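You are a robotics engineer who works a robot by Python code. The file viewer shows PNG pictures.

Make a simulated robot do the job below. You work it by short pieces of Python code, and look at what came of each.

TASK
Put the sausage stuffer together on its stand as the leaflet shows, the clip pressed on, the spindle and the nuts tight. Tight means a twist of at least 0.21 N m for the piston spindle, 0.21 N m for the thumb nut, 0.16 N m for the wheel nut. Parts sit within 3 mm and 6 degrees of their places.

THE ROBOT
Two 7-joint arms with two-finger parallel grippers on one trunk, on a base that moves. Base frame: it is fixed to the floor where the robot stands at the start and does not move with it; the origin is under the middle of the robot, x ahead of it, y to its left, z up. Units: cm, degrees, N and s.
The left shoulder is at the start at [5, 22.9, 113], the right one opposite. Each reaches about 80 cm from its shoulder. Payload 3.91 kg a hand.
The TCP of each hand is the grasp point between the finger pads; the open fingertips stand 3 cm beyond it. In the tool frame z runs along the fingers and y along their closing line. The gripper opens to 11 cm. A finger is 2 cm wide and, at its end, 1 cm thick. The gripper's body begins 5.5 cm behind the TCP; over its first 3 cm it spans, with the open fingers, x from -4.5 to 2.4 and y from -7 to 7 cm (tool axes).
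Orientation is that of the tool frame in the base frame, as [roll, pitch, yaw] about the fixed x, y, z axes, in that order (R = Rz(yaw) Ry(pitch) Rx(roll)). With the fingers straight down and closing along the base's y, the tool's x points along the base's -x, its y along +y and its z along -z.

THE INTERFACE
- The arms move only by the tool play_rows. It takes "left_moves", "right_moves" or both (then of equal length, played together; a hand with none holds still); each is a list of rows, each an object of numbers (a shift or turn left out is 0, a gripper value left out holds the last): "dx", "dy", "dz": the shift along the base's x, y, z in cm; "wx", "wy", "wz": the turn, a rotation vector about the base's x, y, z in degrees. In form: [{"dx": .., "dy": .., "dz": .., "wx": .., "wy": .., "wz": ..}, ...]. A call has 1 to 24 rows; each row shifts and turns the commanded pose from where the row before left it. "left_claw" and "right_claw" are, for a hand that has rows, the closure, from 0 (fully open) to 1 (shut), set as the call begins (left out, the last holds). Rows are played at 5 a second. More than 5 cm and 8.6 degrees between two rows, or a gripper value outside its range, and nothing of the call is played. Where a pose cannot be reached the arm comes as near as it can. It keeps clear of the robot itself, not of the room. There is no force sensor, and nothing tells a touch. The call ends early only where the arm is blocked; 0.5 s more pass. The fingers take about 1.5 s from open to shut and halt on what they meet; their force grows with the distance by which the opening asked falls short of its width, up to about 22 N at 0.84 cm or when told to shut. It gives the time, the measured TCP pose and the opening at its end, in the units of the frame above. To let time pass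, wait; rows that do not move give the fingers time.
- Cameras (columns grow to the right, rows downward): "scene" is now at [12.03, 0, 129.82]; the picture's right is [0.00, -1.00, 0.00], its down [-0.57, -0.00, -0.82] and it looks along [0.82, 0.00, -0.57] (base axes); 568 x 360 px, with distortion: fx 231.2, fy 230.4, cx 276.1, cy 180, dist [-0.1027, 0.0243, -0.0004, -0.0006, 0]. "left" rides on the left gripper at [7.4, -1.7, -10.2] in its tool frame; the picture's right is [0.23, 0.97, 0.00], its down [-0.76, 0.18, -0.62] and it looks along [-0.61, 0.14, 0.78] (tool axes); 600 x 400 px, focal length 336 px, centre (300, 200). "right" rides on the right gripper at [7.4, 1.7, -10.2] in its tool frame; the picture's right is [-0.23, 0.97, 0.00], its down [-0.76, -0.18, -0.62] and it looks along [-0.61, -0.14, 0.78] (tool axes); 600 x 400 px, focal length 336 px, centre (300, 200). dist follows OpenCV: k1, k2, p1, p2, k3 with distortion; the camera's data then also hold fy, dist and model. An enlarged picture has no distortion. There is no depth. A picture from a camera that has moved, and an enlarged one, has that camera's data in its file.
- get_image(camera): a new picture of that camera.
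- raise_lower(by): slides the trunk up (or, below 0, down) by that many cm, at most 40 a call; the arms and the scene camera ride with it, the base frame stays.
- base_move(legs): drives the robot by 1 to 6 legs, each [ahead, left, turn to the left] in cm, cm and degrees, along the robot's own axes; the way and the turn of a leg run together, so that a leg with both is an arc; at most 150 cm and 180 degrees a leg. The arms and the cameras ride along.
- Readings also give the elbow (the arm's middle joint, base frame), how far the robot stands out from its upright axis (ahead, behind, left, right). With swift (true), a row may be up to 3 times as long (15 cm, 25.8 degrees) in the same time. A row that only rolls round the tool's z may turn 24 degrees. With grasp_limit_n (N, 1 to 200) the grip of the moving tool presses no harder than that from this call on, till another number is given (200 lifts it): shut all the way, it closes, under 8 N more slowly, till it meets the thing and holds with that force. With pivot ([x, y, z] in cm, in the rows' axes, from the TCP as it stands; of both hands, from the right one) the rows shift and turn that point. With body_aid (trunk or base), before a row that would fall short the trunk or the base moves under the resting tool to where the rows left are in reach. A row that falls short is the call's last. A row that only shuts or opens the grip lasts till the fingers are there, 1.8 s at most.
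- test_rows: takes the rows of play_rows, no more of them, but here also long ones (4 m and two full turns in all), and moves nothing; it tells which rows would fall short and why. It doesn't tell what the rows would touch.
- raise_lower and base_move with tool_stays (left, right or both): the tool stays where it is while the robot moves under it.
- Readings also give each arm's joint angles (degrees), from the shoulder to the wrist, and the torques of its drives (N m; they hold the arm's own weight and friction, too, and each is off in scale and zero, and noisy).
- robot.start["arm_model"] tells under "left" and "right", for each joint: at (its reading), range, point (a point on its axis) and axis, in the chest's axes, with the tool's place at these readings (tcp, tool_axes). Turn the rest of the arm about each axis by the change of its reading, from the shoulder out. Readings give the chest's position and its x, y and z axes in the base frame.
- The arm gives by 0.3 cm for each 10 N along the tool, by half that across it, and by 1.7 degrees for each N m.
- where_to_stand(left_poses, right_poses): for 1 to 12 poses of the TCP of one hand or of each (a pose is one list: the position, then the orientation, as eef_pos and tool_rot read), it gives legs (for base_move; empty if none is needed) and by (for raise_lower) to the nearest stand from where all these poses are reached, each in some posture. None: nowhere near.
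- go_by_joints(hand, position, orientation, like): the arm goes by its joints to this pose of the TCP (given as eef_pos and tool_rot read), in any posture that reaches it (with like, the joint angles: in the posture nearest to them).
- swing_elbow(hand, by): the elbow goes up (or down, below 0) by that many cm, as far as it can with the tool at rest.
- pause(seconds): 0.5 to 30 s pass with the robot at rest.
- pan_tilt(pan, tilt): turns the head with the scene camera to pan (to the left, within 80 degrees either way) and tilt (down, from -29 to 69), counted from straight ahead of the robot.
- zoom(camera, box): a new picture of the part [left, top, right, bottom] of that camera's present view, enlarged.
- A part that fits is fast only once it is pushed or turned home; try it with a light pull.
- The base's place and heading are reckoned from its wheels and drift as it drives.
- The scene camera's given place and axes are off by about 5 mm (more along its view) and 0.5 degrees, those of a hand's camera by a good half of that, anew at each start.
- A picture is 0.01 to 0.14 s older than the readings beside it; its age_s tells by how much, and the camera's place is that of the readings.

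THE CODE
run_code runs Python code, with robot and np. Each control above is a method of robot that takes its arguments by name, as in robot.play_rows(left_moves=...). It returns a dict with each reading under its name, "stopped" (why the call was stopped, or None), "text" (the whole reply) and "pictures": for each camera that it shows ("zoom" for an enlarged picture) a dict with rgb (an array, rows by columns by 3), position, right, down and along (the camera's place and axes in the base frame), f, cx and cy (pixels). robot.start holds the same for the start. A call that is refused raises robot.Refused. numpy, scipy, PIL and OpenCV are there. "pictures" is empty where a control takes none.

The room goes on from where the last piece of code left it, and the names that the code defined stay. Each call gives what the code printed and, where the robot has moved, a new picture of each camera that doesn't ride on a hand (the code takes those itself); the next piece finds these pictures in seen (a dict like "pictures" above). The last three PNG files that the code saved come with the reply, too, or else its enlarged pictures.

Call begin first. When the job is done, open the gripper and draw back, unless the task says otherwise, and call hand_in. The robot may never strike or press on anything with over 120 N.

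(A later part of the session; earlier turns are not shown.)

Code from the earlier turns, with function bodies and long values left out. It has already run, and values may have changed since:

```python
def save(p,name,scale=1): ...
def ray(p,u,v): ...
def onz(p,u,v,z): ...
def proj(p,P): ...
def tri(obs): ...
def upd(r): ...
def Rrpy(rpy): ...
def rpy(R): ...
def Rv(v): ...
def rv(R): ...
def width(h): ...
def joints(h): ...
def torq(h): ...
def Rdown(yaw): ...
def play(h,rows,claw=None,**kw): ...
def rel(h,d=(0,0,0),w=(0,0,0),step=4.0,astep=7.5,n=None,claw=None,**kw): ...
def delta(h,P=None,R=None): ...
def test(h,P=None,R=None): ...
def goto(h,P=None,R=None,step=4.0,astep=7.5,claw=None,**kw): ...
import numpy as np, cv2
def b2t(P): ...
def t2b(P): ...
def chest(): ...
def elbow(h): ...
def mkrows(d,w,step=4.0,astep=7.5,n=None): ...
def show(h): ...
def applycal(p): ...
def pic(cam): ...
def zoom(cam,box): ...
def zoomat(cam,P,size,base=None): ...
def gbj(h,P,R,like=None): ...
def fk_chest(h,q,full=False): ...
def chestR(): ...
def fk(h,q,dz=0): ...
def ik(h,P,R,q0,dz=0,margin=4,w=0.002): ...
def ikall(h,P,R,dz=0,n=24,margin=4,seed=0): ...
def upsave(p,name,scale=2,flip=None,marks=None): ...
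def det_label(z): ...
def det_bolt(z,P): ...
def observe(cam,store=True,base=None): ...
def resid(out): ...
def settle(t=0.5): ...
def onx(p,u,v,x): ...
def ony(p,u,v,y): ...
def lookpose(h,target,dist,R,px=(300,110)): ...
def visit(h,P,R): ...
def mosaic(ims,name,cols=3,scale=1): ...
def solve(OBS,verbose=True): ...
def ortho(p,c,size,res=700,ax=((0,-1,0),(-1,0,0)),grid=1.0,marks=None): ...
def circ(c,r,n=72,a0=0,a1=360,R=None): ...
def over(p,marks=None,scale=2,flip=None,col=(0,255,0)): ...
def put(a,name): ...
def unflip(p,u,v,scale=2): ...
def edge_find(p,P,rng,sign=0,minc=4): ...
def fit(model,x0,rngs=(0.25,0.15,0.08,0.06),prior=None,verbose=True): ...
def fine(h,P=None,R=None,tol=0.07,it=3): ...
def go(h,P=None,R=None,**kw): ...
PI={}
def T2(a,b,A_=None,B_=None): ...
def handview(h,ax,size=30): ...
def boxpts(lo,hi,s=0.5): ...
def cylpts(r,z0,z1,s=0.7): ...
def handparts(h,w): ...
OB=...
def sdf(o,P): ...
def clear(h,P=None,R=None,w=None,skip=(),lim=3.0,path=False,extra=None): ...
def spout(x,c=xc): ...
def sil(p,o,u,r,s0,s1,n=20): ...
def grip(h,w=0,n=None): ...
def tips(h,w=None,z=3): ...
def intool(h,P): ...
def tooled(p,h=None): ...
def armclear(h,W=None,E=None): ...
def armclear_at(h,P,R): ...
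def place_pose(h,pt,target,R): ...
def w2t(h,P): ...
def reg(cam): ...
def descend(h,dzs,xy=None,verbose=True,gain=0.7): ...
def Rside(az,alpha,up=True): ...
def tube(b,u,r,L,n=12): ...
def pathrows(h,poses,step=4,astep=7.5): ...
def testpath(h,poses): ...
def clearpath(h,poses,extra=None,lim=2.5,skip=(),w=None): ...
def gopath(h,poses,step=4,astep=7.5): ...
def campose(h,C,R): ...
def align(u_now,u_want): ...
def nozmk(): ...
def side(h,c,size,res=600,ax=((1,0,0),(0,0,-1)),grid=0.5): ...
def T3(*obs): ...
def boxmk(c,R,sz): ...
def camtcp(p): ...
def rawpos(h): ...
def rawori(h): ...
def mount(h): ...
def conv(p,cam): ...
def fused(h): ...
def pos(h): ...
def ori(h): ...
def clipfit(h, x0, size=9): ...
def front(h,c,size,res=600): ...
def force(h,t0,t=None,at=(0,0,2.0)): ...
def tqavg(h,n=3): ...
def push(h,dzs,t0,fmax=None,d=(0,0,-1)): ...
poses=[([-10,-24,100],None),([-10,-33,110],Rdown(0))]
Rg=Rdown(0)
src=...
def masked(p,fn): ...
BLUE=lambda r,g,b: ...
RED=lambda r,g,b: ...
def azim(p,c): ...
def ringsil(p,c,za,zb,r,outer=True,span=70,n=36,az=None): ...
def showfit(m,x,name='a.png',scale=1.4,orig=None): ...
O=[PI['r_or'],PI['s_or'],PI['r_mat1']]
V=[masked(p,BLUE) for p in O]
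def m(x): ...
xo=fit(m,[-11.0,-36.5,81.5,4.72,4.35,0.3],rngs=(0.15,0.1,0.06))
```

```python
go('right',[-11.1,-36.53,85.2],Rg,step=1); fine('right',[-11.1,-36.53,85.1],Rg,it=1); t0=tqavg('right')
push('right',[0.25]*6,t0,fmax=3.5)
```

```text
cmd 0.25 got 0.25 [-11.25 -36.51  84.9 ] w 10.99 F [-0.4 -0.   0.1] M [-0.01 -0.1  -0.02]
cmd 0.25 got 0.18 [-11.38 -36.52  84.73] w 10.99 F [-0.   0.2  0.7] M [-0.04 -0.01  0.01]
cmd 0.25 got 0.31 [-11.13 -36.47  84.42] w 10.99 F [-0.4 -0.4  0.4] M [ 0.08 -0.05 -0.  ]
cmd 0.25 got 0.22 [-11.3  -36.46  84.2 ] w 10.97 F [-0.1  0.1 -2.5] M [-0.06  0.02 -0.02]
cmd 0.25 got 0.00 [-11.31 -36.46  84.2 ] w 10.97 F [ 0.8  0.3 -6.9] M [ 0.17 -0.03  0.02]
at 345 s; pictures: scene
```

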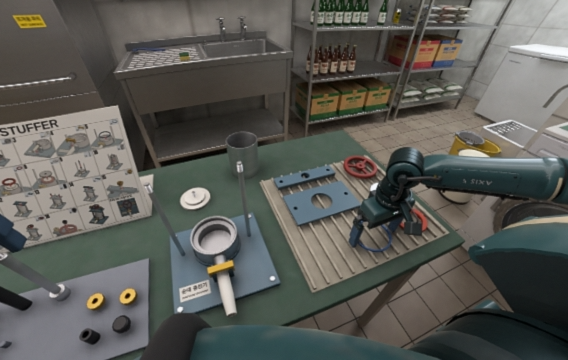

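```python
z=zoomat('right',[-11.1,-36.5,81.5],17); v=masked(z,BLUE)
def m(x): return ringsil(v,x,81.5,81.2,x[2],span=60)+ringsil(v,x,81.5,81.2,x[3],False,span=60)
xo=fit(m,[-11.05,-36.5,4.74,4.33],rngs=(0.2,0.1,0.06)); print(intool('right',[xo[0],xo[1],81.5]))
d=np.r_[xo[:2]-pos('right')[:2],0.55]; rel('right',[0,0,0.55]); rel('right',[d[0],d[1],0]); settle()
grip('right',9.95); show('right')
push('right',[0.3],t0,fmax=3.5)
put(over(zoomat('right',[-11.1,-36.5,81.5],20),[circ([xo[0],xo[1],81.5],xo[2])]),'a.png')
```

```text
fit [-11.136, -36.48, 4.774, 4.36] n 144 med|r| mm 0.09 inl 0.97
[-0.17 -0.02  2.7 ]
right P [-11.11 -36.38  84.51] rot(vs down) [0.23 0.17 0.08] w 9.97 j [  72.9   84.1  -92.8  122.5 -102.2   74.5 -140.1] tq [ 7.02  3.44  6.31 -0.53 -0.2   0.03 -0.12] elbow [-34.08 -53.77 112.04] chest [-44.22   0.1  113.68]
cmd 0.30 got 0.37 [-11.08 -36.44  84.13] w 9.97 F [-1.1 -0.3 -2.3] M [ 0.08 -0.19 -0.  ]
at 349 s; pictures: scene, a.png
```

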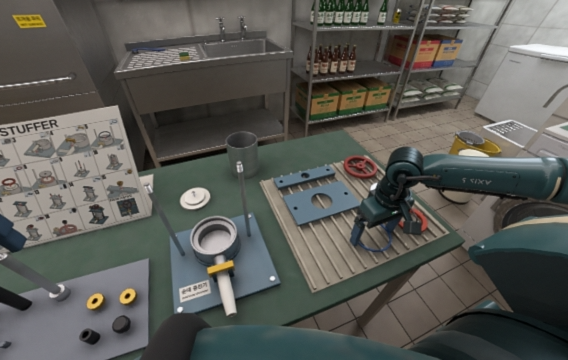

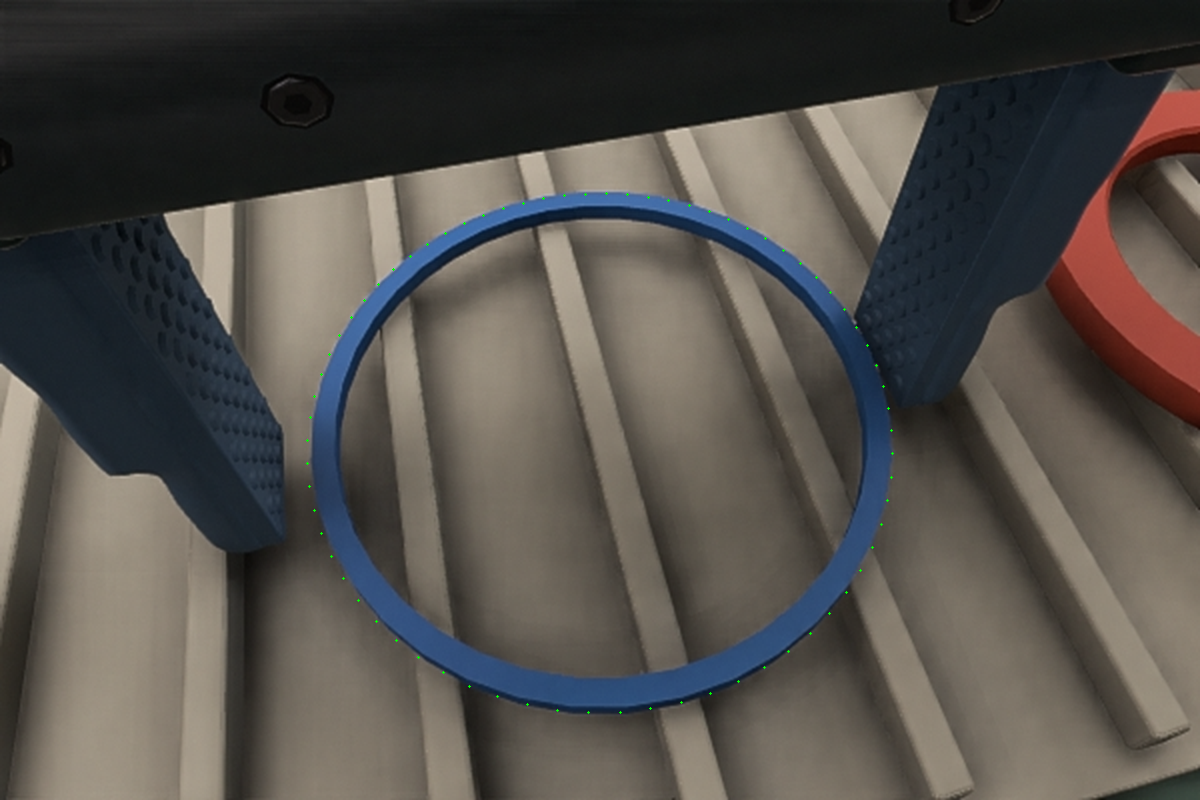

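```python
print(grip('right',0,12)); show('right'); Pgr=pos('right')
rel('right',[0,0,2.5],step=0.6); settle(); show('right')
z=zoomat('right',w2t('right',[0,0,2.7])[0],19); v=tooled(masked(z,BLUE))
def m(x):
    R=Rv([0,x[3],0]); c=np.array(x[:3]); out=[]
    for r,dz,a0 in((4.74,0.3,0),(4.74,0,180),(4.33,0,0),(4.33,0.3,180)): out.append((v,circ([0,0,dz],r,30,a0-55,a0+55)@R.T+c))
    return out
xt=fit(m,[0,0,2.6,0],rngs=(0.3,0.2,0.1,0.06))
put(over(z,[w2t('right',k[1]) for k in m(xt)]),'a.png')
```

```text
9.34
right P [-11.11 -36.41  84.14] rot(vs down) [0.3 0.3 0.1] w 9.34 j [  72.5   83.9  -93.   122.2 -102.4   73.9 -140.2] tq [ 7.03  3.36  6.17 -0.52 -0.21  0.04 -0.08] elbow [-34.38 -53.5  112.02] chest [-44.22   0.1  113.68]
right P [-11.11 -36.43  86.65] rot(vs down) [0.28 0.24 0.11] w 9.34 j [  74.6   85.2  -90.4  123.6  -99.5   77.7 -140.9] tq [ 6.8   2.96  6.22 -0.78 -0.18 -0.01 -0.1 ] elbow [-34.81 -53.44 112.23] chest [-44.22   0.1  113.68]
fit [0.004, 0.064, 2.517, -1.233] n 120 med|r| mm 0.11 inl 0.96
at 352 s; pictures: scene, a.png
```

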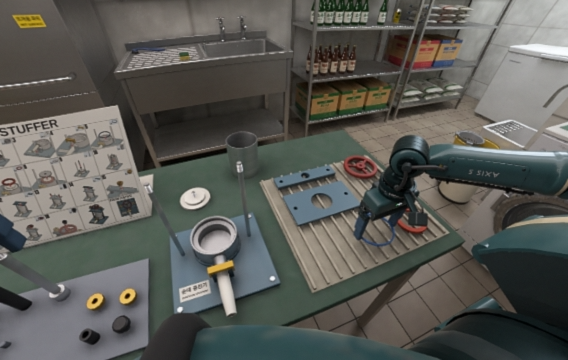

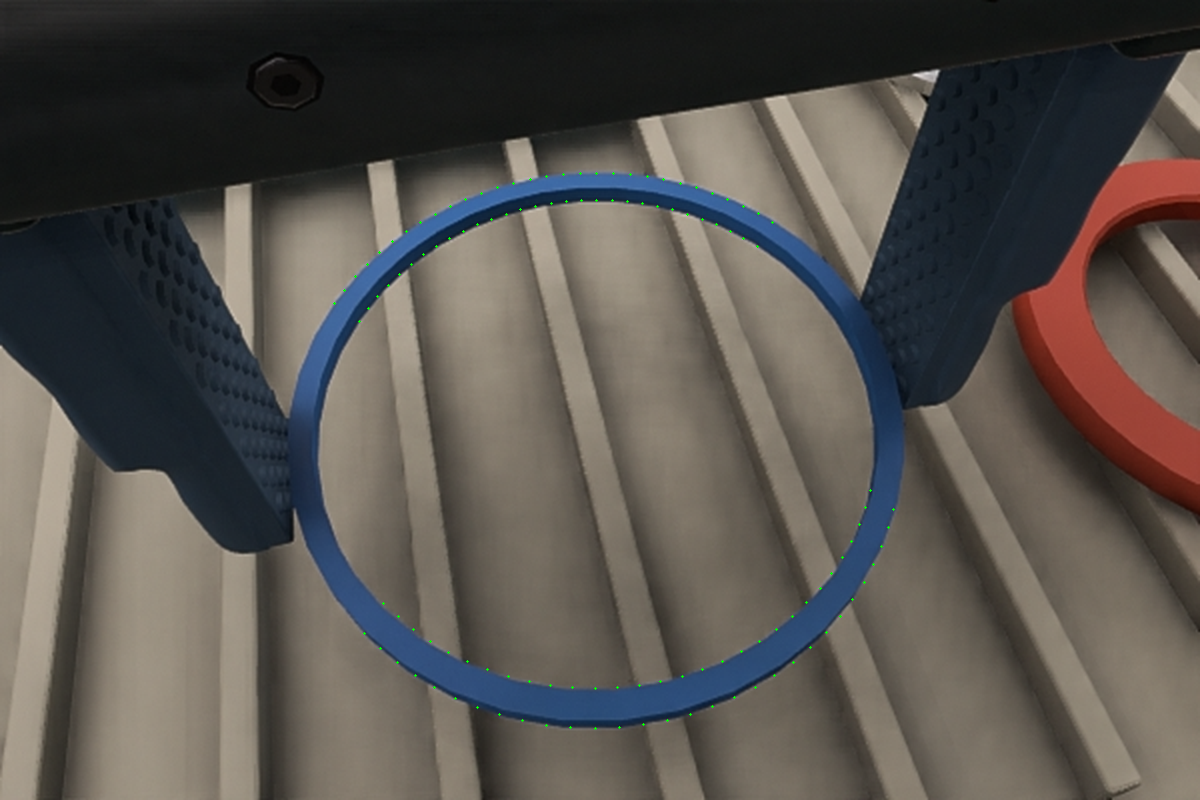

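```python
Rp=Rdown(-45); load=circ(xt[:3],4.75)
poses=[([-11,-34,93],None),([-13,-14,93],Rp),([-13,-2,93],Rp),([-6,0,93],Rp),([0,0,92],Rp)]
print(clearpath('right',poses,load)); gopath('right',poses,step=3)
upd(robot.pan_tilt(pan=0,tilt=40))
upd(robot.swing_elbow(hand='right',by=5)); settle(); show('right'); print(armclear('right'))
go('right',[0,0,89.4],Rp,step=1)
def cupfit(h,z=None):
    z=z or zoomat(h,[0,0,84.4],18); a=azim(z,[0,0])
    x=fit(lambda x:[(z,circ([x[0],x[1],84.4],3.8,50,a+180-100,a+180+100))],[0,0],rngs=(0.25,0.15,0.08)); return x,z
c,z=cupfit('right'); me=w2t('right',xt[:3])[0]; print(c,me)
put(over(z,[circ([c[0],c[1],84.4],3.8),circ([c[0],c[1],85.6],5.2),w2t('right',circ(xt[:3],4.73))]),'a.png')
```

```text
{'fingers-rodL': 2.11, 'body-rodL': 1.73, 'body-rodR': 1.92, 'cam-rodL': 1.94}
right P [-0.03 -0.15 92.18] rot(vs down) [ -0.29  -0.03 -44.85] w 9.34 j [  94.1   13.7 -100.4   91.5  -86.2   80.8  -58.3] tq [14.4   1.6   7.07 -1.98 -0.23  0.07 -0.08] elbow [ -8.7  -28.48 116.03] chest [-44.21   0.13 114.19]
{}
fit [-0.103, 0.09] n 50 med|r| mm 0.02 inl 1.00
[-0.1   0.09] [ 0.13  0.1  86.93]
at 361 s; pictures: scene, a.png
```

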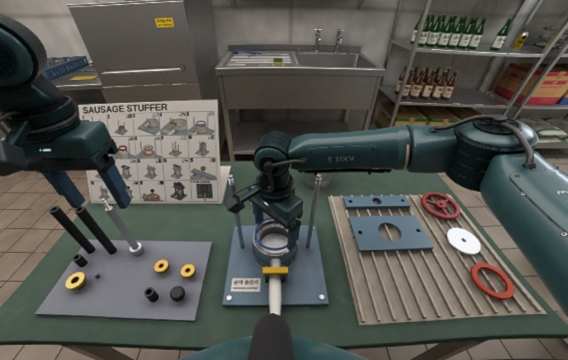

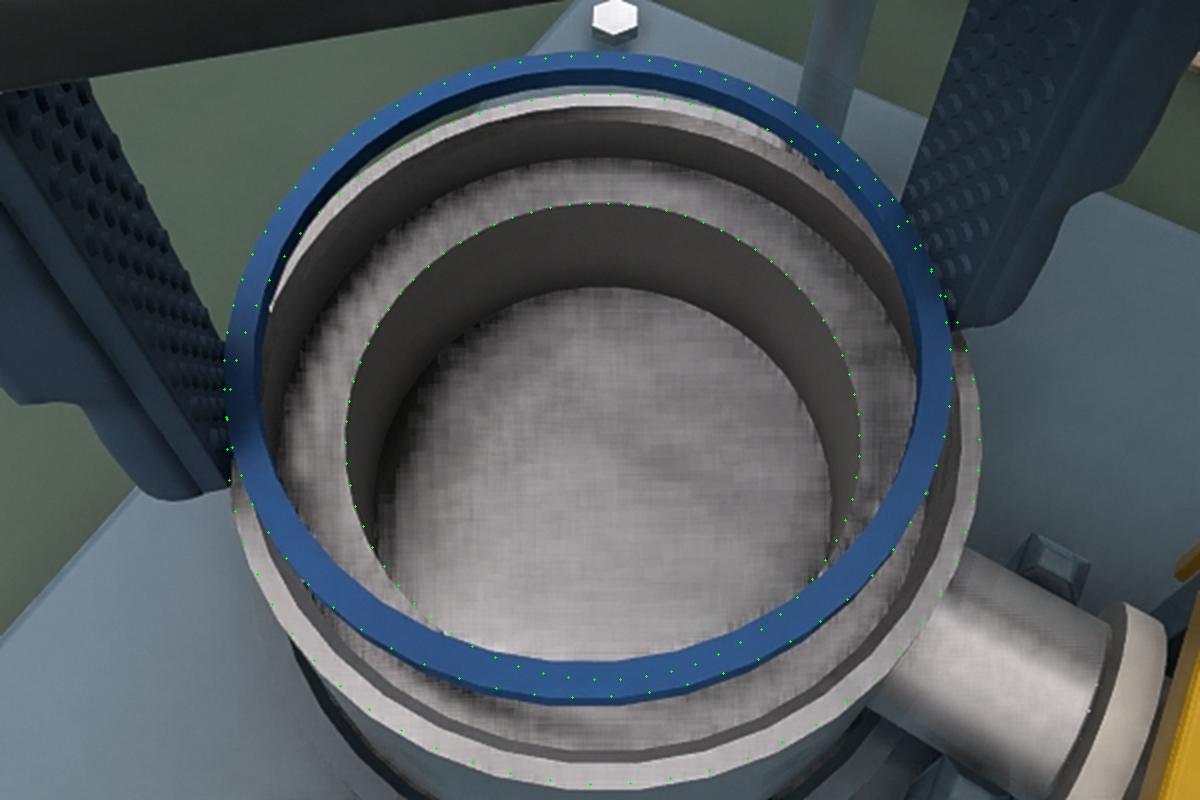

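```python
rin=np.array([-0.04,0.06,2.6])
t0=tqavg('right',2)
for dz in (0.35,0.25,0.15):
    e=c-w2t('right',rin)[0][:2]; rel('right',[e[0]*0.8,e[1]*0.8,-dz]); settle()
    c,z=cupfit('right'); print('err',c-w2t('right',rin)[0][:2],pos('right'),force('right',t0)[:3])
put(over(z),'a.png')
```

```text
fit [-0.117, 0.095] n 50 med|r| mm 0.03 inl 1.00
err [-0.    0.01] [-0.18  0.06 88.93] [ 0.56 -0.29  0.1 ]
fit [-0.159, 0.103] n 50 med|r| mm 0.02 inl 1.00
err [0.1  0.01] [-0.32  0.08 88.73] [-0.17 -0.46 -0.54]
fit [-0.068, 0.138] n 50 med|r| mm 0.03 inl 1.00
err [ 0.01 -0.03] [-0.14  0.15 88.59] [-0.89 -0.52 -3.26]
at 365 s; pictures: scene, a.png
```

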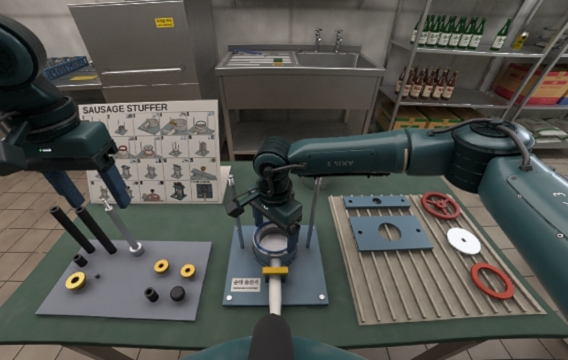

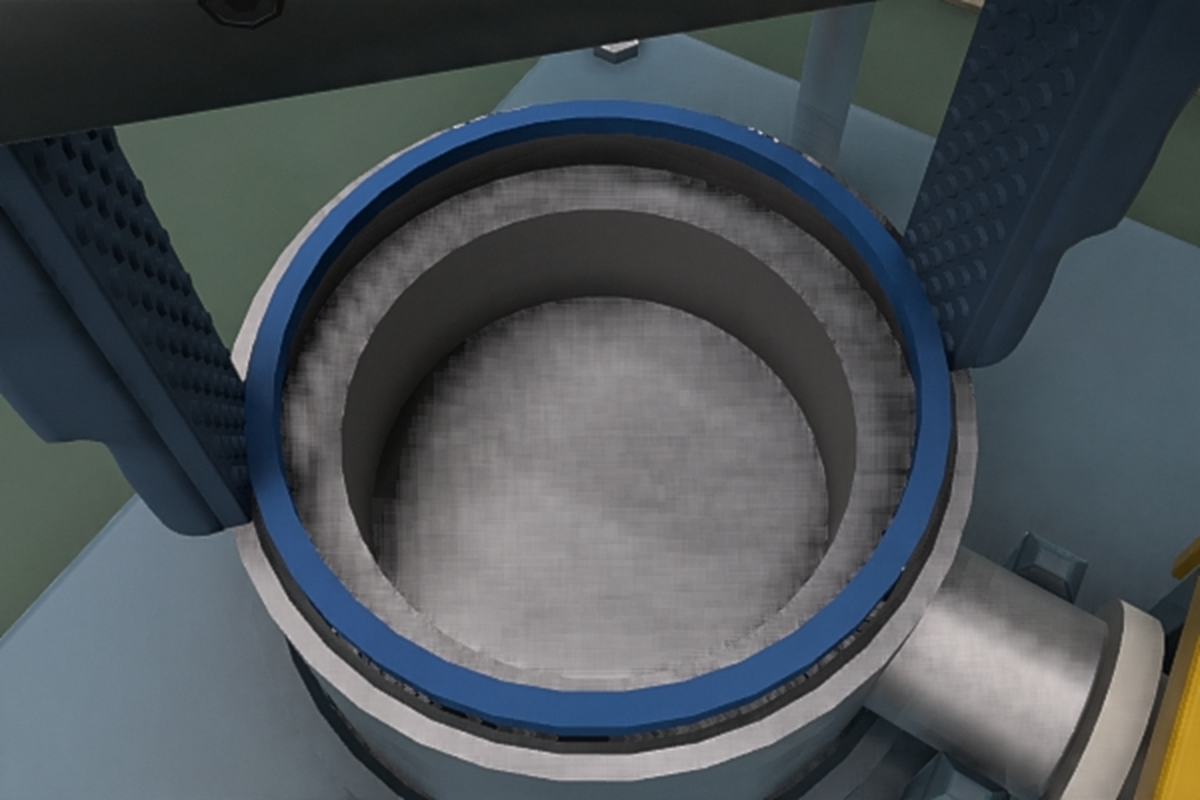

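```python
rel('right',[0,0,0.13]); settle()
grip('right',10.3); rel('right',[0,0,2],step=1); settle()
c,z=cupfit('right'); v=masked(z,BLUE)
xo=fit(lambda x:[(v,circ(x[:3],4.34,50,azim(z,[0,0])+60,azim(z,[0,0])+300))],[c[0],c[1],84.5],rngs=(0.2,0.1))
put(over(z,[circ([c[0],c[1],84.7],4.72)]),'a.png')
zs=zoomat('scene',[0,0,84.5],18); put(over(zs,[circ([0,0,84.7],4.72)]),'b.png')
```

```text
fit [-0.134, 0.122] n 50 med|r| mm 0.06 inl 1.00
fit [-0.076, 0.173, 84.434] n 50 med|r| mm 0.04 inl 1.00
at 368 s; pictures: scene, a.png, b.png
```

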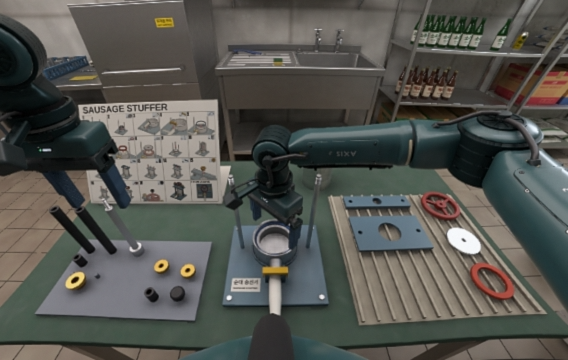

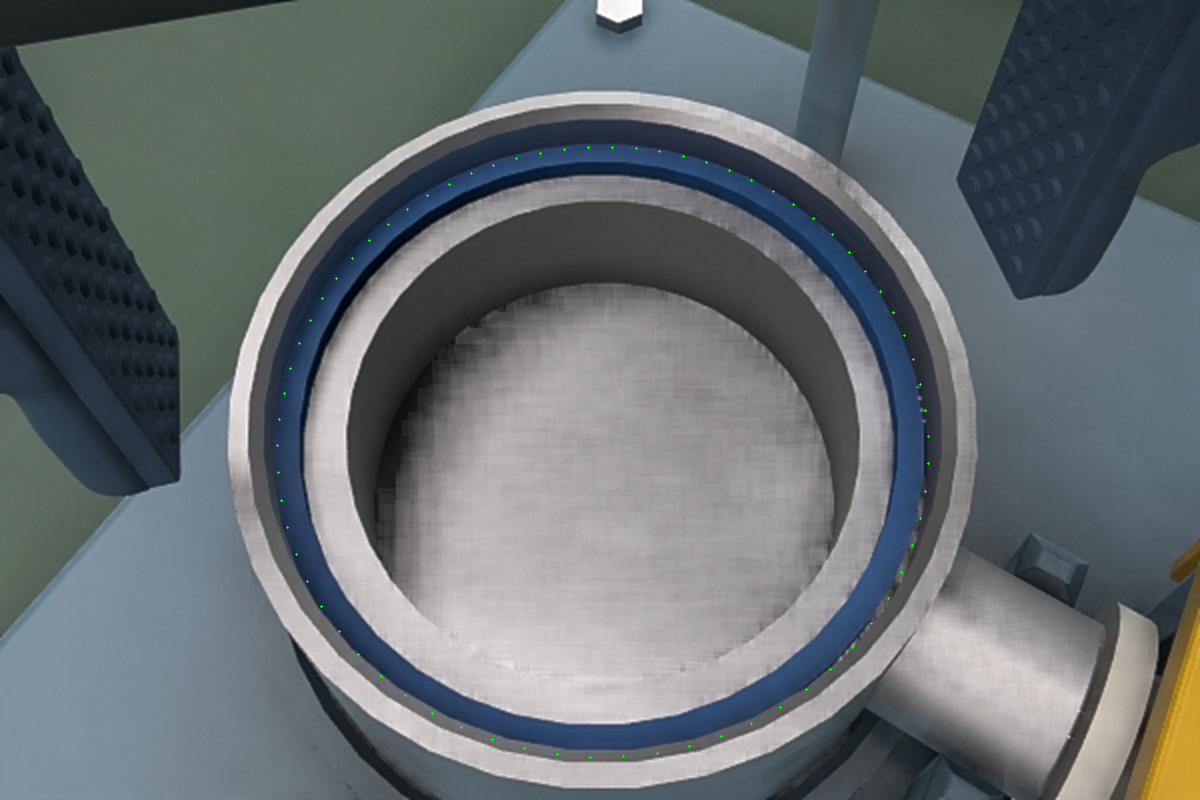

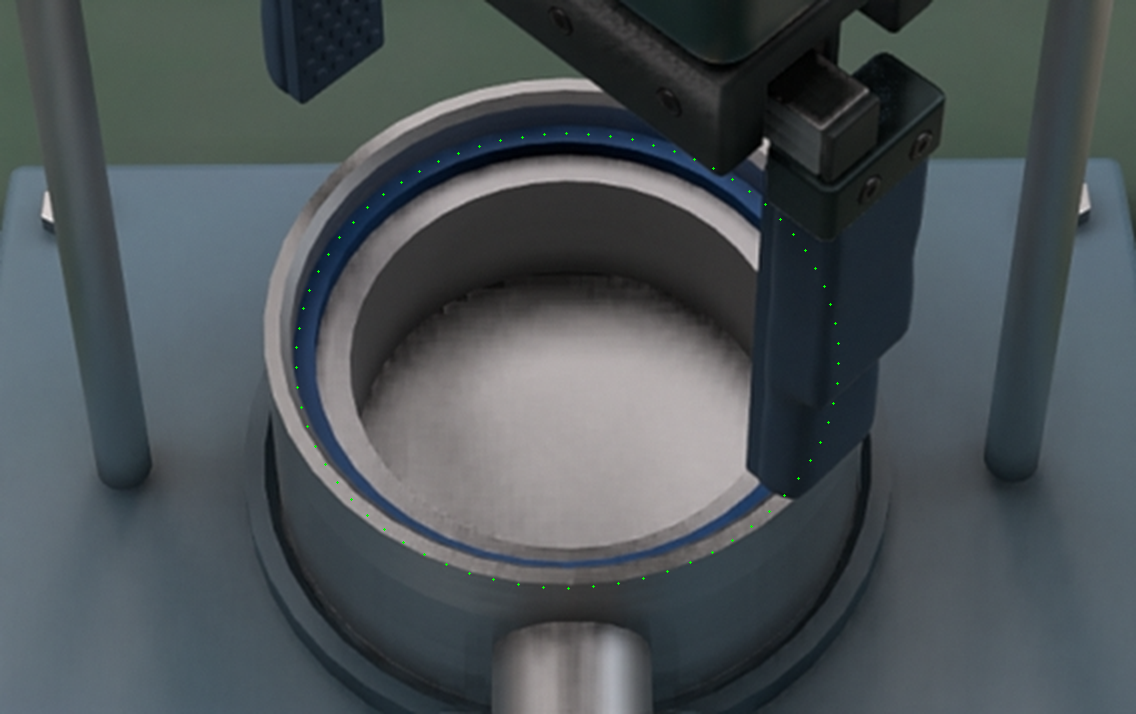

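```python
poses=[([0,0,109],None),([5,-1,109],Rdown(0))]; print(clearpath('right',poses)); gopath('right',poses); show('right')
PI['r_pis']=zoomat('right',[17.5,3.5,82],16); p=pic('right')
go('right',[-3,-22,110],Rdown(0))
PI['s_pis']=zoomat('scene',[17.5,3.5,82],18); PI['s_cyl']=zoomat('scene',[26.6,-13.6,87],28); PI['r_cyl']=pic('right')
mosaic([over(PI['r_pis'],None,1.4),over(PI['s_pis'],None,1.4),over(p,None,1.4),over(PI['s_cyl'],None,1.4)],'a.png',2)
```

```text
{'body-rodR': 2.05, 'cam-rodL': 2.07, 'fingers-rodR': 2.46}
right P [  5.17  -1.18 109.04] rot(vs down) [ 0.05 -0.16 -0.04] w 10.25 j [ 105.4   11.1  -86.7   74.   -77.1   99.9 -115.7] tq [15.54  2.2   6.64 -2.41 -0.19  0.01 -0.05] elbow [ -9.54 -26.77 122.06] chest [-44.13   0.06 114.09]
at 373 s; pictures: scene, a.png
```

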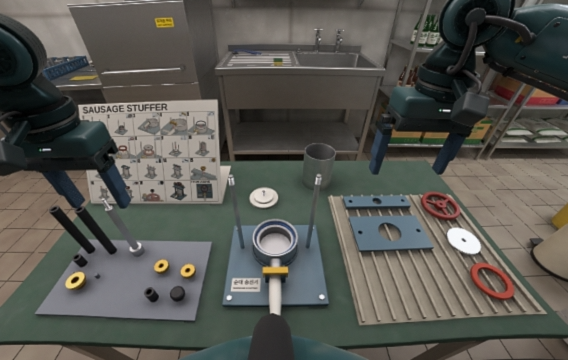

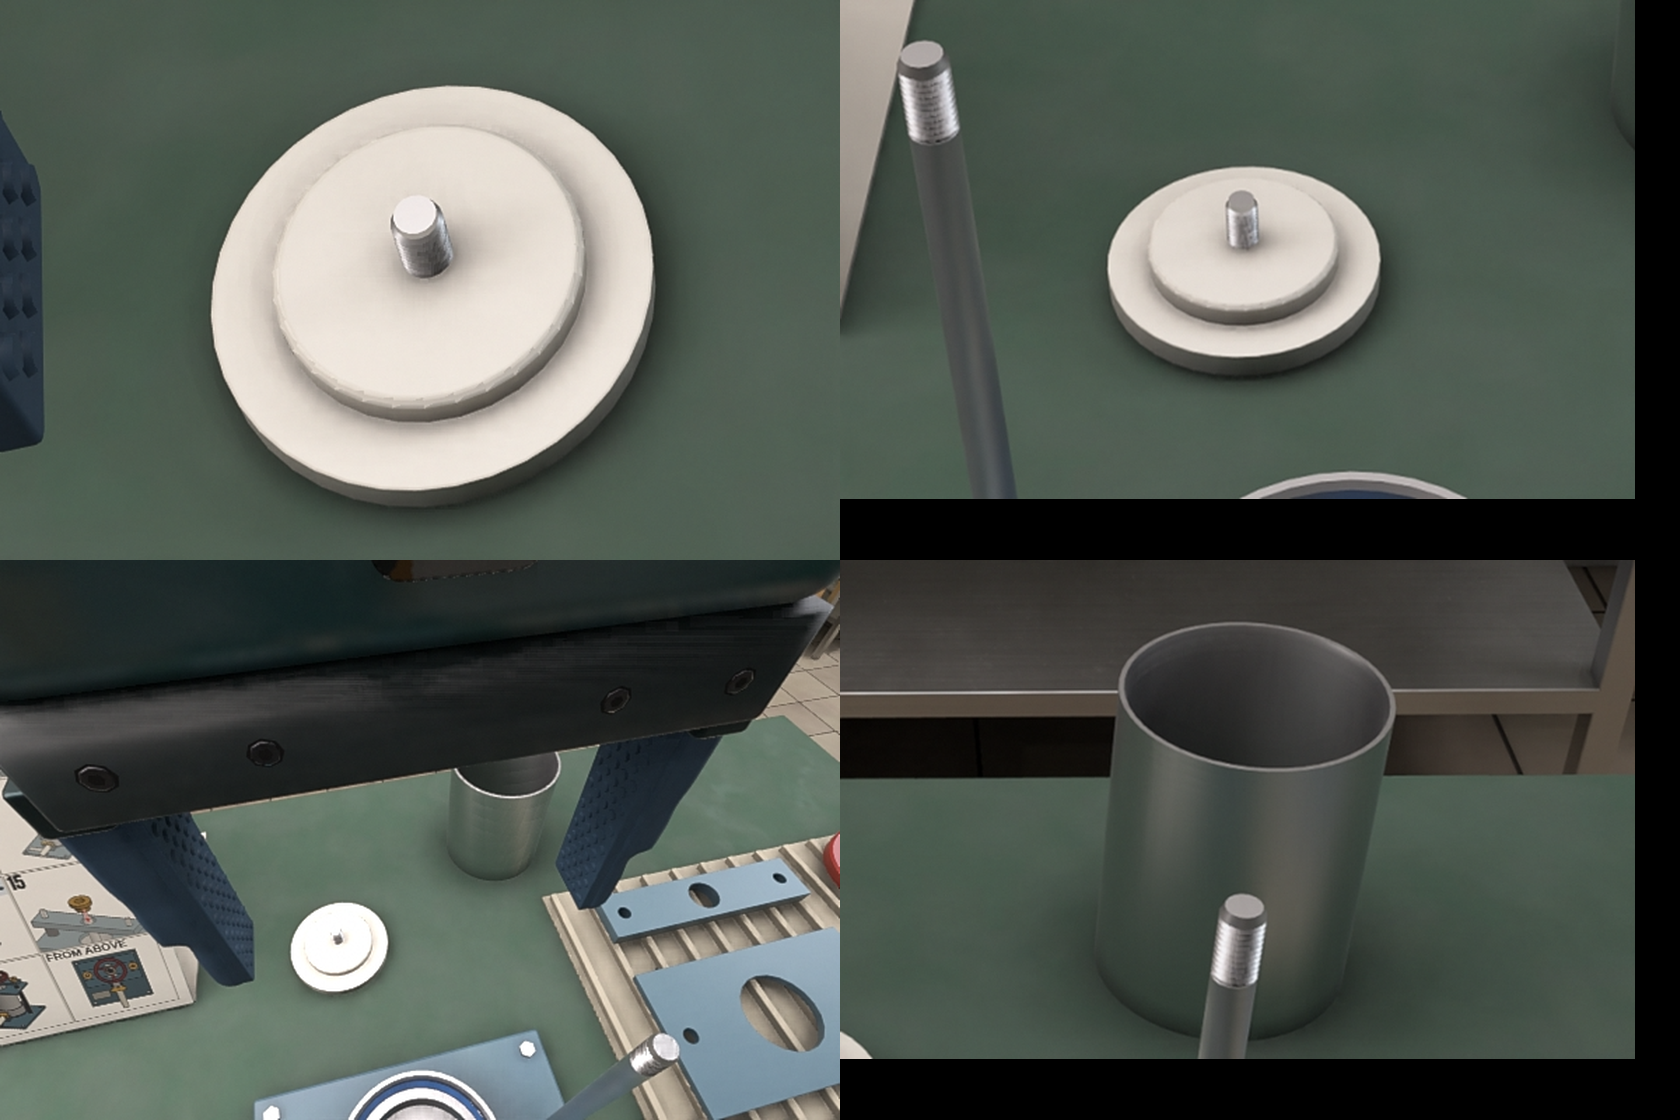

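```python
A,B=PI['r_pis'],PI['s_pis']; PI['r_cyl1']=p
top,e=tri([unflip(A,415,214,1.4),unflip(B,1241-840,200,1.4)]); print('stud top',top,e)
WHITE=lambda r,g,b:((r-g)/(r+g+10)+0.10)/0.10
V=[masked(A,WHITE),masked(B,WHITE)]
def m(x): return sum([ringsil(q,x,x[2],x[3],x[4]) for q in V],[])+[(q,circ([x[0],x[1],x[2]],x[4],30,azim(q,x)-60,azim(q,x)+60)) for q in (A,B)]
xp=fit(m,[top[0],top[1],81.1,80.2,4.1],rngs=(0.4,0.25,0.1,0.06))
def m2(x): return [(q,circ([xp[0],xp[1],xp[2]],x[0],30,azim(q,xp)-50,azim(q,xp)+50)) for q in (A,B)]+[(q,circ([xp[0],xp[1],x[1]],x[0],30,azim(q,xp)-50,azim(q,xp)+50)) for q in (A,B)]
xb=fit(m2,[2.8,81.7],rngs=(0.15,0.1,0.06))
mosaic([over(q,[circ(xp[:3],xp[4]),circ([xp[0],xp[1],xp[3]],xp[4]),circ(xp[:3],xb[0]),circ([xp[0],xp[1],xb[1]],xb[0]),circ([xp[0],xp[1],top[2]],0.45,20)],1.4) for q in (A,B)],'a.png',2)
C=PI['s_cyl']
print(onz(*unflip(C,1220-840,1039-560,1.4),xp[3]))
c0_=onz(*unflip(C,1220-840,1039-560,1.4),xp[3]); a=np.radians(azim(C,c0_)); cc=c0_-4.7*np.array([np.cos(a),np.sin(a),0]); print(cc,onx(*unflip(C,1257-840,694-560,1.4),cc[0]))
print(tri([unflip(C,1245-840,908-560,1.4),unflip(p,668,1048-560,1.4)]))
```

```text
stud top [18.04  3.35 83.56] [0.05, 0.05]
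fit [18.072, 3.316, 81.055, 80.216, 4.319] n 204 med|r| mm 0.12 inl 0.71
fit [2.754, 81.443] n 95 med|r| mm 0.17 inl 0.74
[ 21.84 -13.22  80.22]
[ 26.41 -14.32  80.22] [ 26.41 -13.86  92.14]
(array([ -0.17,  -8.05, 103.86]), [0.05, 0.05])
at 373 s; pictures: a.png
```

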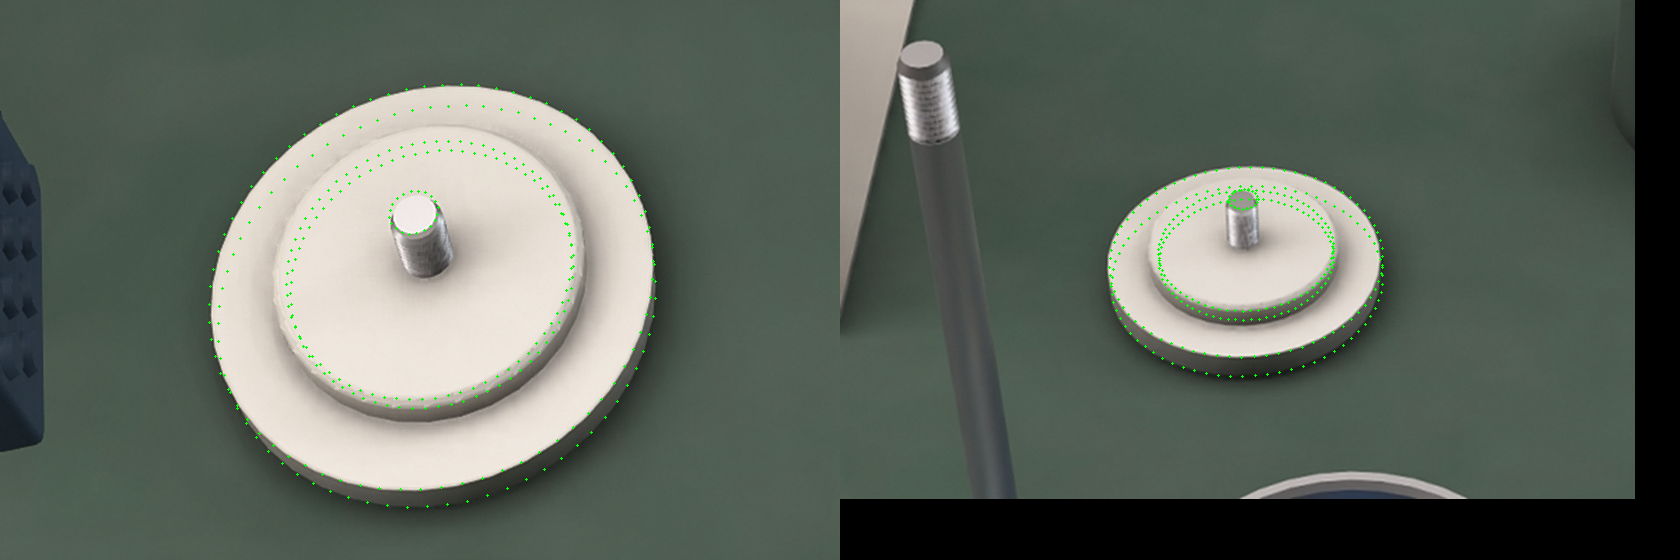

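```python
OB['piston']=('cyl',18.06,3.33,4.3,80,81.85); OB['cylinder']=('cyl',26.5,-14,4.75,80,92.3); OB['table']=('box',[-22,-60,70],[40,62,80.22])
def upperclear(h,q,dz=0):
    pts=fk(h,q,dz)[2]; return armclear(h,pts[5],pts[3])
for h,azs in(('left',(-60,-40,-20,0)),('right',(0,20,40,60))):
  for az in azs:
    for al in(10,20,30):
        R=Rside(az,al,False); P=np.array([18.06,3.33,82.75])-R@[0,0,2.4]
        for dz in(0,8):
            s=ikall(h,P,R,dz,n=8)
            s=[(a[0].round(0),round(a[1]),upperclear(h,a[0],dz)) for a in s if a[1]>6]
            s=sorted(s,key=lambda a:-min(list(a[2].values())+[4]))
            if s: print(h,az,al,dz,s[0],clear(h,P,R,2.5,skip=['piston','table']))
```

```text
left -60 30 0 (array([  46.,   -4.,  -14.,   62., -152.,   85.,  138.]), 12, {'rodL': 3.32, 'leaflet': 0.72}) {'body-leaflet': 1.84, 'wrist-leaflet': -0.65}
left -60 30 8 (array([  46.,    2.,  -30.,   51., -138.,   69.,  138.]), 25, {'leaflet': 0.72}) {'body-leaflet': 1.84, 'wrist-leaflet': -0.65}
left -40 30 0 (array([  84.,   19., -106.,   70.,  -98.,   42., -163.]), 9, {}) {'body-leaflet': 2.23, 'wrist-leaflet': 2.62}
left -40 30 8 (array([  90.,    6., -140.,   60.,  115.,  -18.,    7.]), 7, {}) {'body-leaflet': 2.23, 'wrist-leaflet': 2.62}
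left -20 10 0 (array([  97.,   -3., -138.,   46.,  128.,  -54.,   18.]), 9, {'rodL': 3.36}) {}
left -20 10 8 (array([  83.,   -7., -136.,   33.,  124.,  -52.,   15.]), 11, {'rodL': 3.26}) {}
left -20 20 0 (array([  85.,   11., -104.,   62., -100.,   58., -144.]), 28, {'rodL': 2.61}) {}
left -20 20 8 (array([  75.,    8., -103.,   52., -105.,   52., -147.]), 25, {'rodL': 2.27}) {}
left -20 30 0 (array([  88.,   16., -111.,   73., -110.,   46., -129.]), 36, {'rodL': 1.69}) {'wrist-rodL': 2.45, 'cam-rodL': 2.04}
left -20 30 8 (array([  77.,   12., -111.,   64., -117.,   41., -130.]), 35, {'rodL': 1.35}) {'wrist-rodL': 2.45, 'cam-rodL': 2.04}
left 0 10 0 (array([  81.,    2.,  -95.,   45., -100.,   73., -135.]), 25, {'rodL': 1.54}) {}
left 0 10 8 (array([  83.,   -9., -139.,   31.,  124.,  -53.,   36.]), 8, {'rodL': 2.82}) {}
left 0 20 0 (array([  85.,    8., -105.,   60., -104.,   63., -120.]), 31, {'rodL': 1.02}) {}
left 0 20 8 (array([  75.,    4., -103.,   50., -111.,   57., -123.]), 27, {'rodL': 0.81}) {}
left 0 30 0 (array([  87.,   11., -110.,   71., -117.,   57., -106.]), 34, {'rodL': -0.73}) {'cam-cup': 2.73}
left 0 30 8 (array([  76.,    7., -109.,   61., -125.,   52., -106.]), 30, {'rodL': -1.04}) {'cam-cup': 2.73}
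right 0 10 0 (array([  77.,  -14.,  -83.,   24., -111.,   75., -141.]), 9, {'rodR': -1.77}) {}
right 0 20 0 (array([  81.,   -4.,  -99.,   47., -108.,   66., -123.]), 19, {'rodR': -1.95}) {}
right 0 20 8 (array([  70.,  -10.,  -94.,   33., -117.,   60., -128.]), 13, {'rodR': -0.45}) {}
right 0 30 0 (array([  84.,   -1., -107.,   59., -117.,   60., -107.]), 22, {'rodR': -2.67}) {'cam-rodL': 2.44, 'cam-cup': 2.92}
right 0 30 8 (array([  72.,   -4., -104.,   48., -125.,   55., -110.]), 19, {'rodR': -1.48}) {'cam-rodL': 2.44, 'cam-cup': 2.92}
right 20 10 0 (array([  89.,  -15., -132.,   28.,  125.,  -61.,   17.]), 8, {'rodR': 0.63}) {}
right 20 20 0 (array([  82.,   -0., -100.,   51., -102.,   61., -144.]), 23, {'rodR': -1.34}) {}
right 20 20 8 (array([  71.,   -5.,  -96.,   38., -109.,   55., -150.]), 18, {'rodR': -0.8}) {}
right 20 30 0 (array([  85.,    5., -108.,   64., -111.,   50., -129.]), 28, {'rodR': -2.0}) {'cam-cup': 2.73}
right 20 30 8 (array([  74.,    1., -107.,   53., -117.,   44., -131.]), 24, {'rodR': -1.86}) {'cam-cup': 2.73}
right 40 20 0 (array([  96.,   -5., -134.,   49.,  125.,  -42.,    4.]), 13, {'rodR': 1.42}) {}
right 40 20 8 (array([  83.,   -9., -133.,   37.,  122.,  -40.,   -1.]), 14, {'rodR': 1.61}) {}
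right 40 30 0 (array([ 100.,   -1., -139.,   62.,  119.,  -25.,   13.]), 8, {'rodR': 0.66}) {}
right 40 30 8 (array([  87.,   -4., -139.,   51.,  117.,  -22.,   10.]), 8, {'rodR': 0.83}) {}
right 60 30 8 (array([  49.,   -9.,  -25.,   41., -147.,   66.,  139.]), 14, {'rodR': -1.57}) {}
at 373 s; pictures: none, as the robot has not moved
```

```python
go('right',[-10,-30,106],Rdown(0))
Rg=Rside(-22,20,False); Pg=np.array([18.06,3.33,82.75])-Rg@[0,0,2.35]; print(Pg)
grip('left',4)
poses=[([0,16,111],None),([10,6,110],Rg),([15,4.5,102],Rg),(Pg+[0,0,10],Rg)]
print(clearpath('left',poses),testpath('left',poses+[(Pg,Rg)]))
gopath('left',poses); show('left'); print(armclear('left'),armclear_at('left',Pg,Rg))
```

```text
[17.31  3.63 84.96]
{} every row is in reach
left P [17.28  3.75 94.99] rot(vs down) [ -3.64 -19.71 -22.15] w 4.03 j [ 88.1  14.5 -89.4  66.8  77.7 -72.4  31.8] tq [17.18 -0.1   5.24  0.32 -0.11  0.36  0.07] elbow [ -8.72  28.62 113.45] chest [-44.14   0.04 114.24]
{} ({'rodL': 2.63}, array([ 79.,  13., -93.,  62.,  72., -63.,  32.]), np.float64(0.0))
at 380 s; pictures: scene
```

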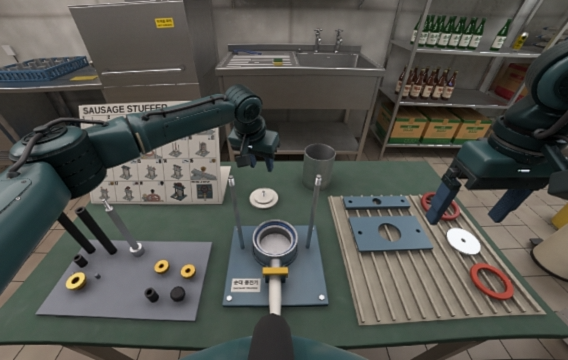

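```python
upd(robot.swing_elbow(hand='left',by=4)); settle()
go('left',Pg+[0,0,3],Rg,step=1.5); show('left'); print(armclear('left'))
def pisfit(h,c0,zt,size=16,span=55):
    z=zoomat(h,[c0[0],c0[1],zt],size); a=azim(z,c0)
    def m(x): return [(z,circ([x[0],x[1],x[2]],4.28,40,a-span,a+span)),(z,circ([x[0],x[1],x[2]],4.28,30,a+180-span,a+180+span))]
    x=fit(m,[c0[0],c0[1],zt],rngs=(0.2,0.12,0.06)); return x,z,m
x,z,m=pisfit('left',[18.06,3.33],81.03)
put(over(z,[k[1] for k in m(x)]+[circ([x[0],x[1],x[2]+2.5],0.48,16),circ([x[0],x[1],x[2]+.8],0.48,16),tips('left')]),'a.png')
```

```text
left P [17.28  3.53 87.91] rot(vs down) [ -3.95 -19.72 -21.65] w 4.03 j [  91.3   11.7 -108.3   64.3   87.8  -57.2   34.1] tq [17.3  -0.16  4.8  -1.09 -0.11  0.37  0.05] elbow [ -8.5   27.24 113.64] chest [-44.15   0.31 113.52]
{'rodL': 3.87}
fit [17.238, 3.528, 81.42] n 34 med|r| mm 0.10 inl 0.94
at 383 s; pictures: scene, a.png
```

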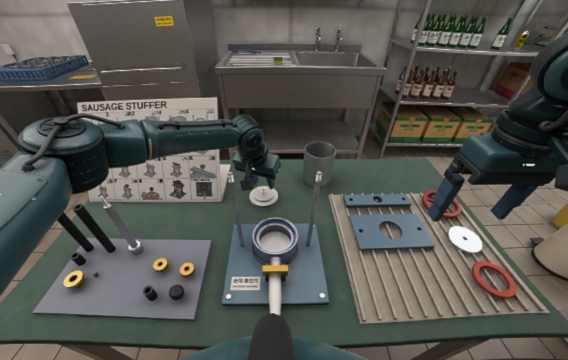

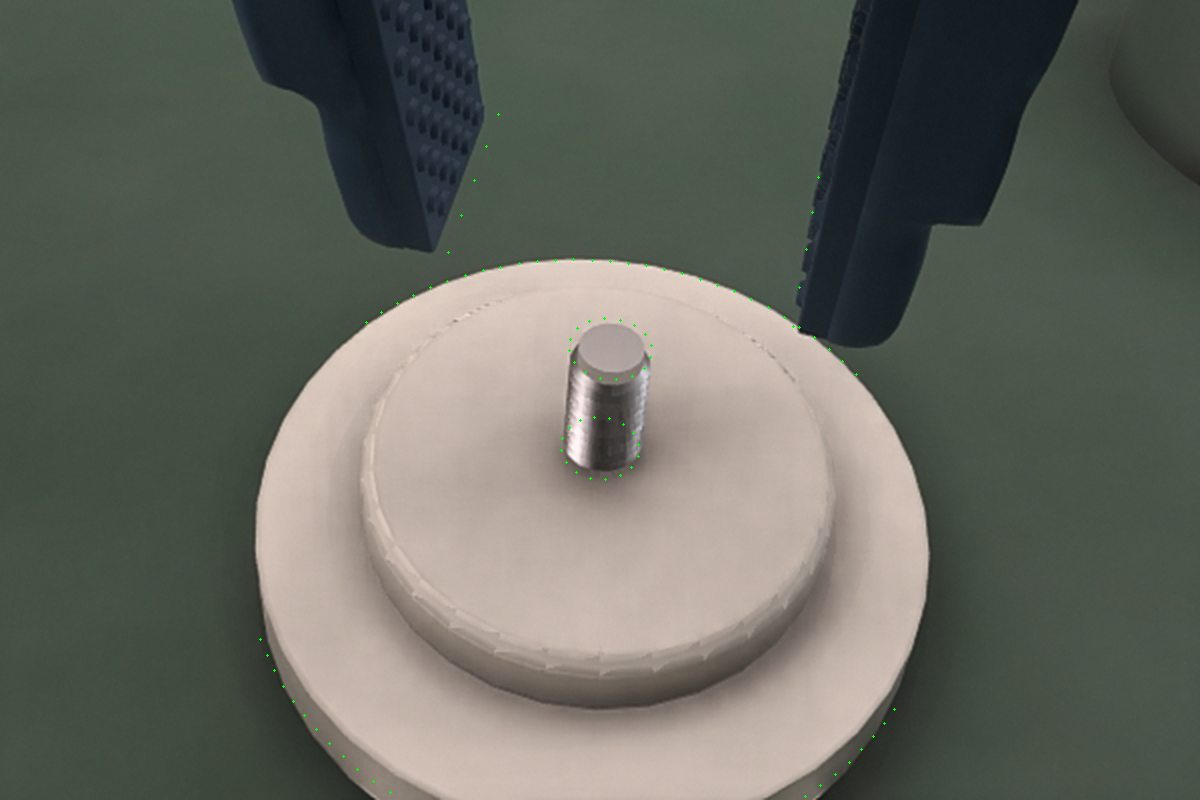

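```python
z=zoomat('left',[18,3.4,80.5],22); a=azim(z,[18,3.4]); v=masked(z,WHITE)
def m(x): return [(v,circ([x[0],x[1],81.03],x[2],40,a+70,a+290)),(z,circ([x[0],x[1],81.03],x[2],30,a-55,a+55))]
x=fit(m,[17.7,3.4,4.28],rngs=(0.3,0.2,0.1,0.06)); x_=x
zs=zoomat('scene',[17.5,3.5,84],18); reg('scene')
vs=masked(zs,WHITE); xs_=fit(lambda x:ringsil(vs,x,81.03,80.22,4.3),[18.06,3.33],rngs=(0.3,0.2,0.1))
mosaic([over(z,[k[1] for k in m(x)]+[circ([x[0],x[1],83.55],0.48,16),circ([x[0],x[1],81.83],0.48,16)],1.4),over(zs,[circ([18.06,3.33,81.03],4.28),tips('left')],1.5)],'a.png',2)
```

```text
fit [17.694, 3.413, 4.349] n 57 med|r| mm 0.06 inl 1.00
reg scene ['l0', 'l1', 'l2', 'l3', 'b0', 'b1'] [0.01 0.01] [0.01 0.  ]
fit [18.044, 3.405] n 70 med|r| mm 0.28 inl 0.54
at 383 s; pictures: a.png
```

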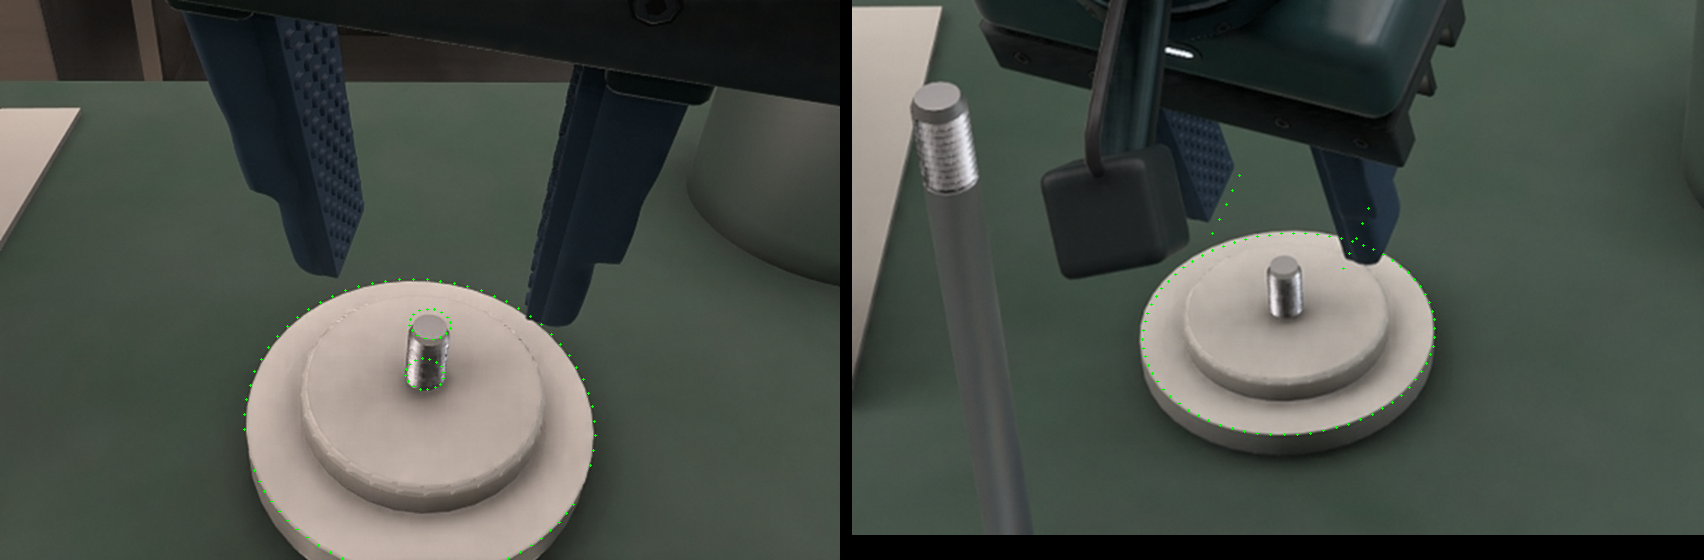

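```python
Pg=np.array([17.6,3.43,82.75])-Rg@[0,0,2.35]
go('left',Pg+[0,0,0.9],Rg,step=0.7); t0=tqavg('left',2); show('left')
push('left',[0.3,0.25,0.2,0.2,0.2,0.2],t0,fmax=3)
print(w2t('left',[1,0,3]),armclear('left'))
z=zoomat('left',[17.6,3.4,81.5],20); put(over(z),'a.png')
```

```text
left P [16.95  3.67 85.79] rot(vs down) [ -3.86 -19.67 -21.68] w 4.03 j [  89.3   11.8 -109.    64.5   86.1  -55.5   35.1] tq [16.82 -0.78  4.89 -0.89 -0.11  0.36  0.06] elbow [ -8.26  27.3  112.3 ] chest [-44.15   0.31 113.52]
cmd 0.30 got 0.33 [17.05  3.71 85.46] w 4.03 F [-0.3  0.1 -0. ] M [-0.03 -0.06  0.  ]
cmd 0.25 got 0.24 [16.97  3.7  85.21] w 4.03 F [-0.2 -0.1  0. ] M [ 0.03 -0.03  0.03]
cmd 0.20 got 0.27 [16.87  3.75 84.94] w 4.03 F [-0.2 -0.2  0.1] M [ 0.02 -0.04  0.  ]
cmd 0.20 got -0.06 [16.9   3.75 85.  ] w 4.04 F [-1.4  0.4 -2.4] M [-0.1  -0.09  0.  ]
cmd 0.20 got 0.01 [16.9   3.75 84.99] w 4.04 F [ 0.8 -0.7 -5.5] M [-0.01 -0.03 -0.  ]
[[16.98  3.72 81.83]] {'rodL': 2.68}
at 390 s; pictures: scene, a.png
```

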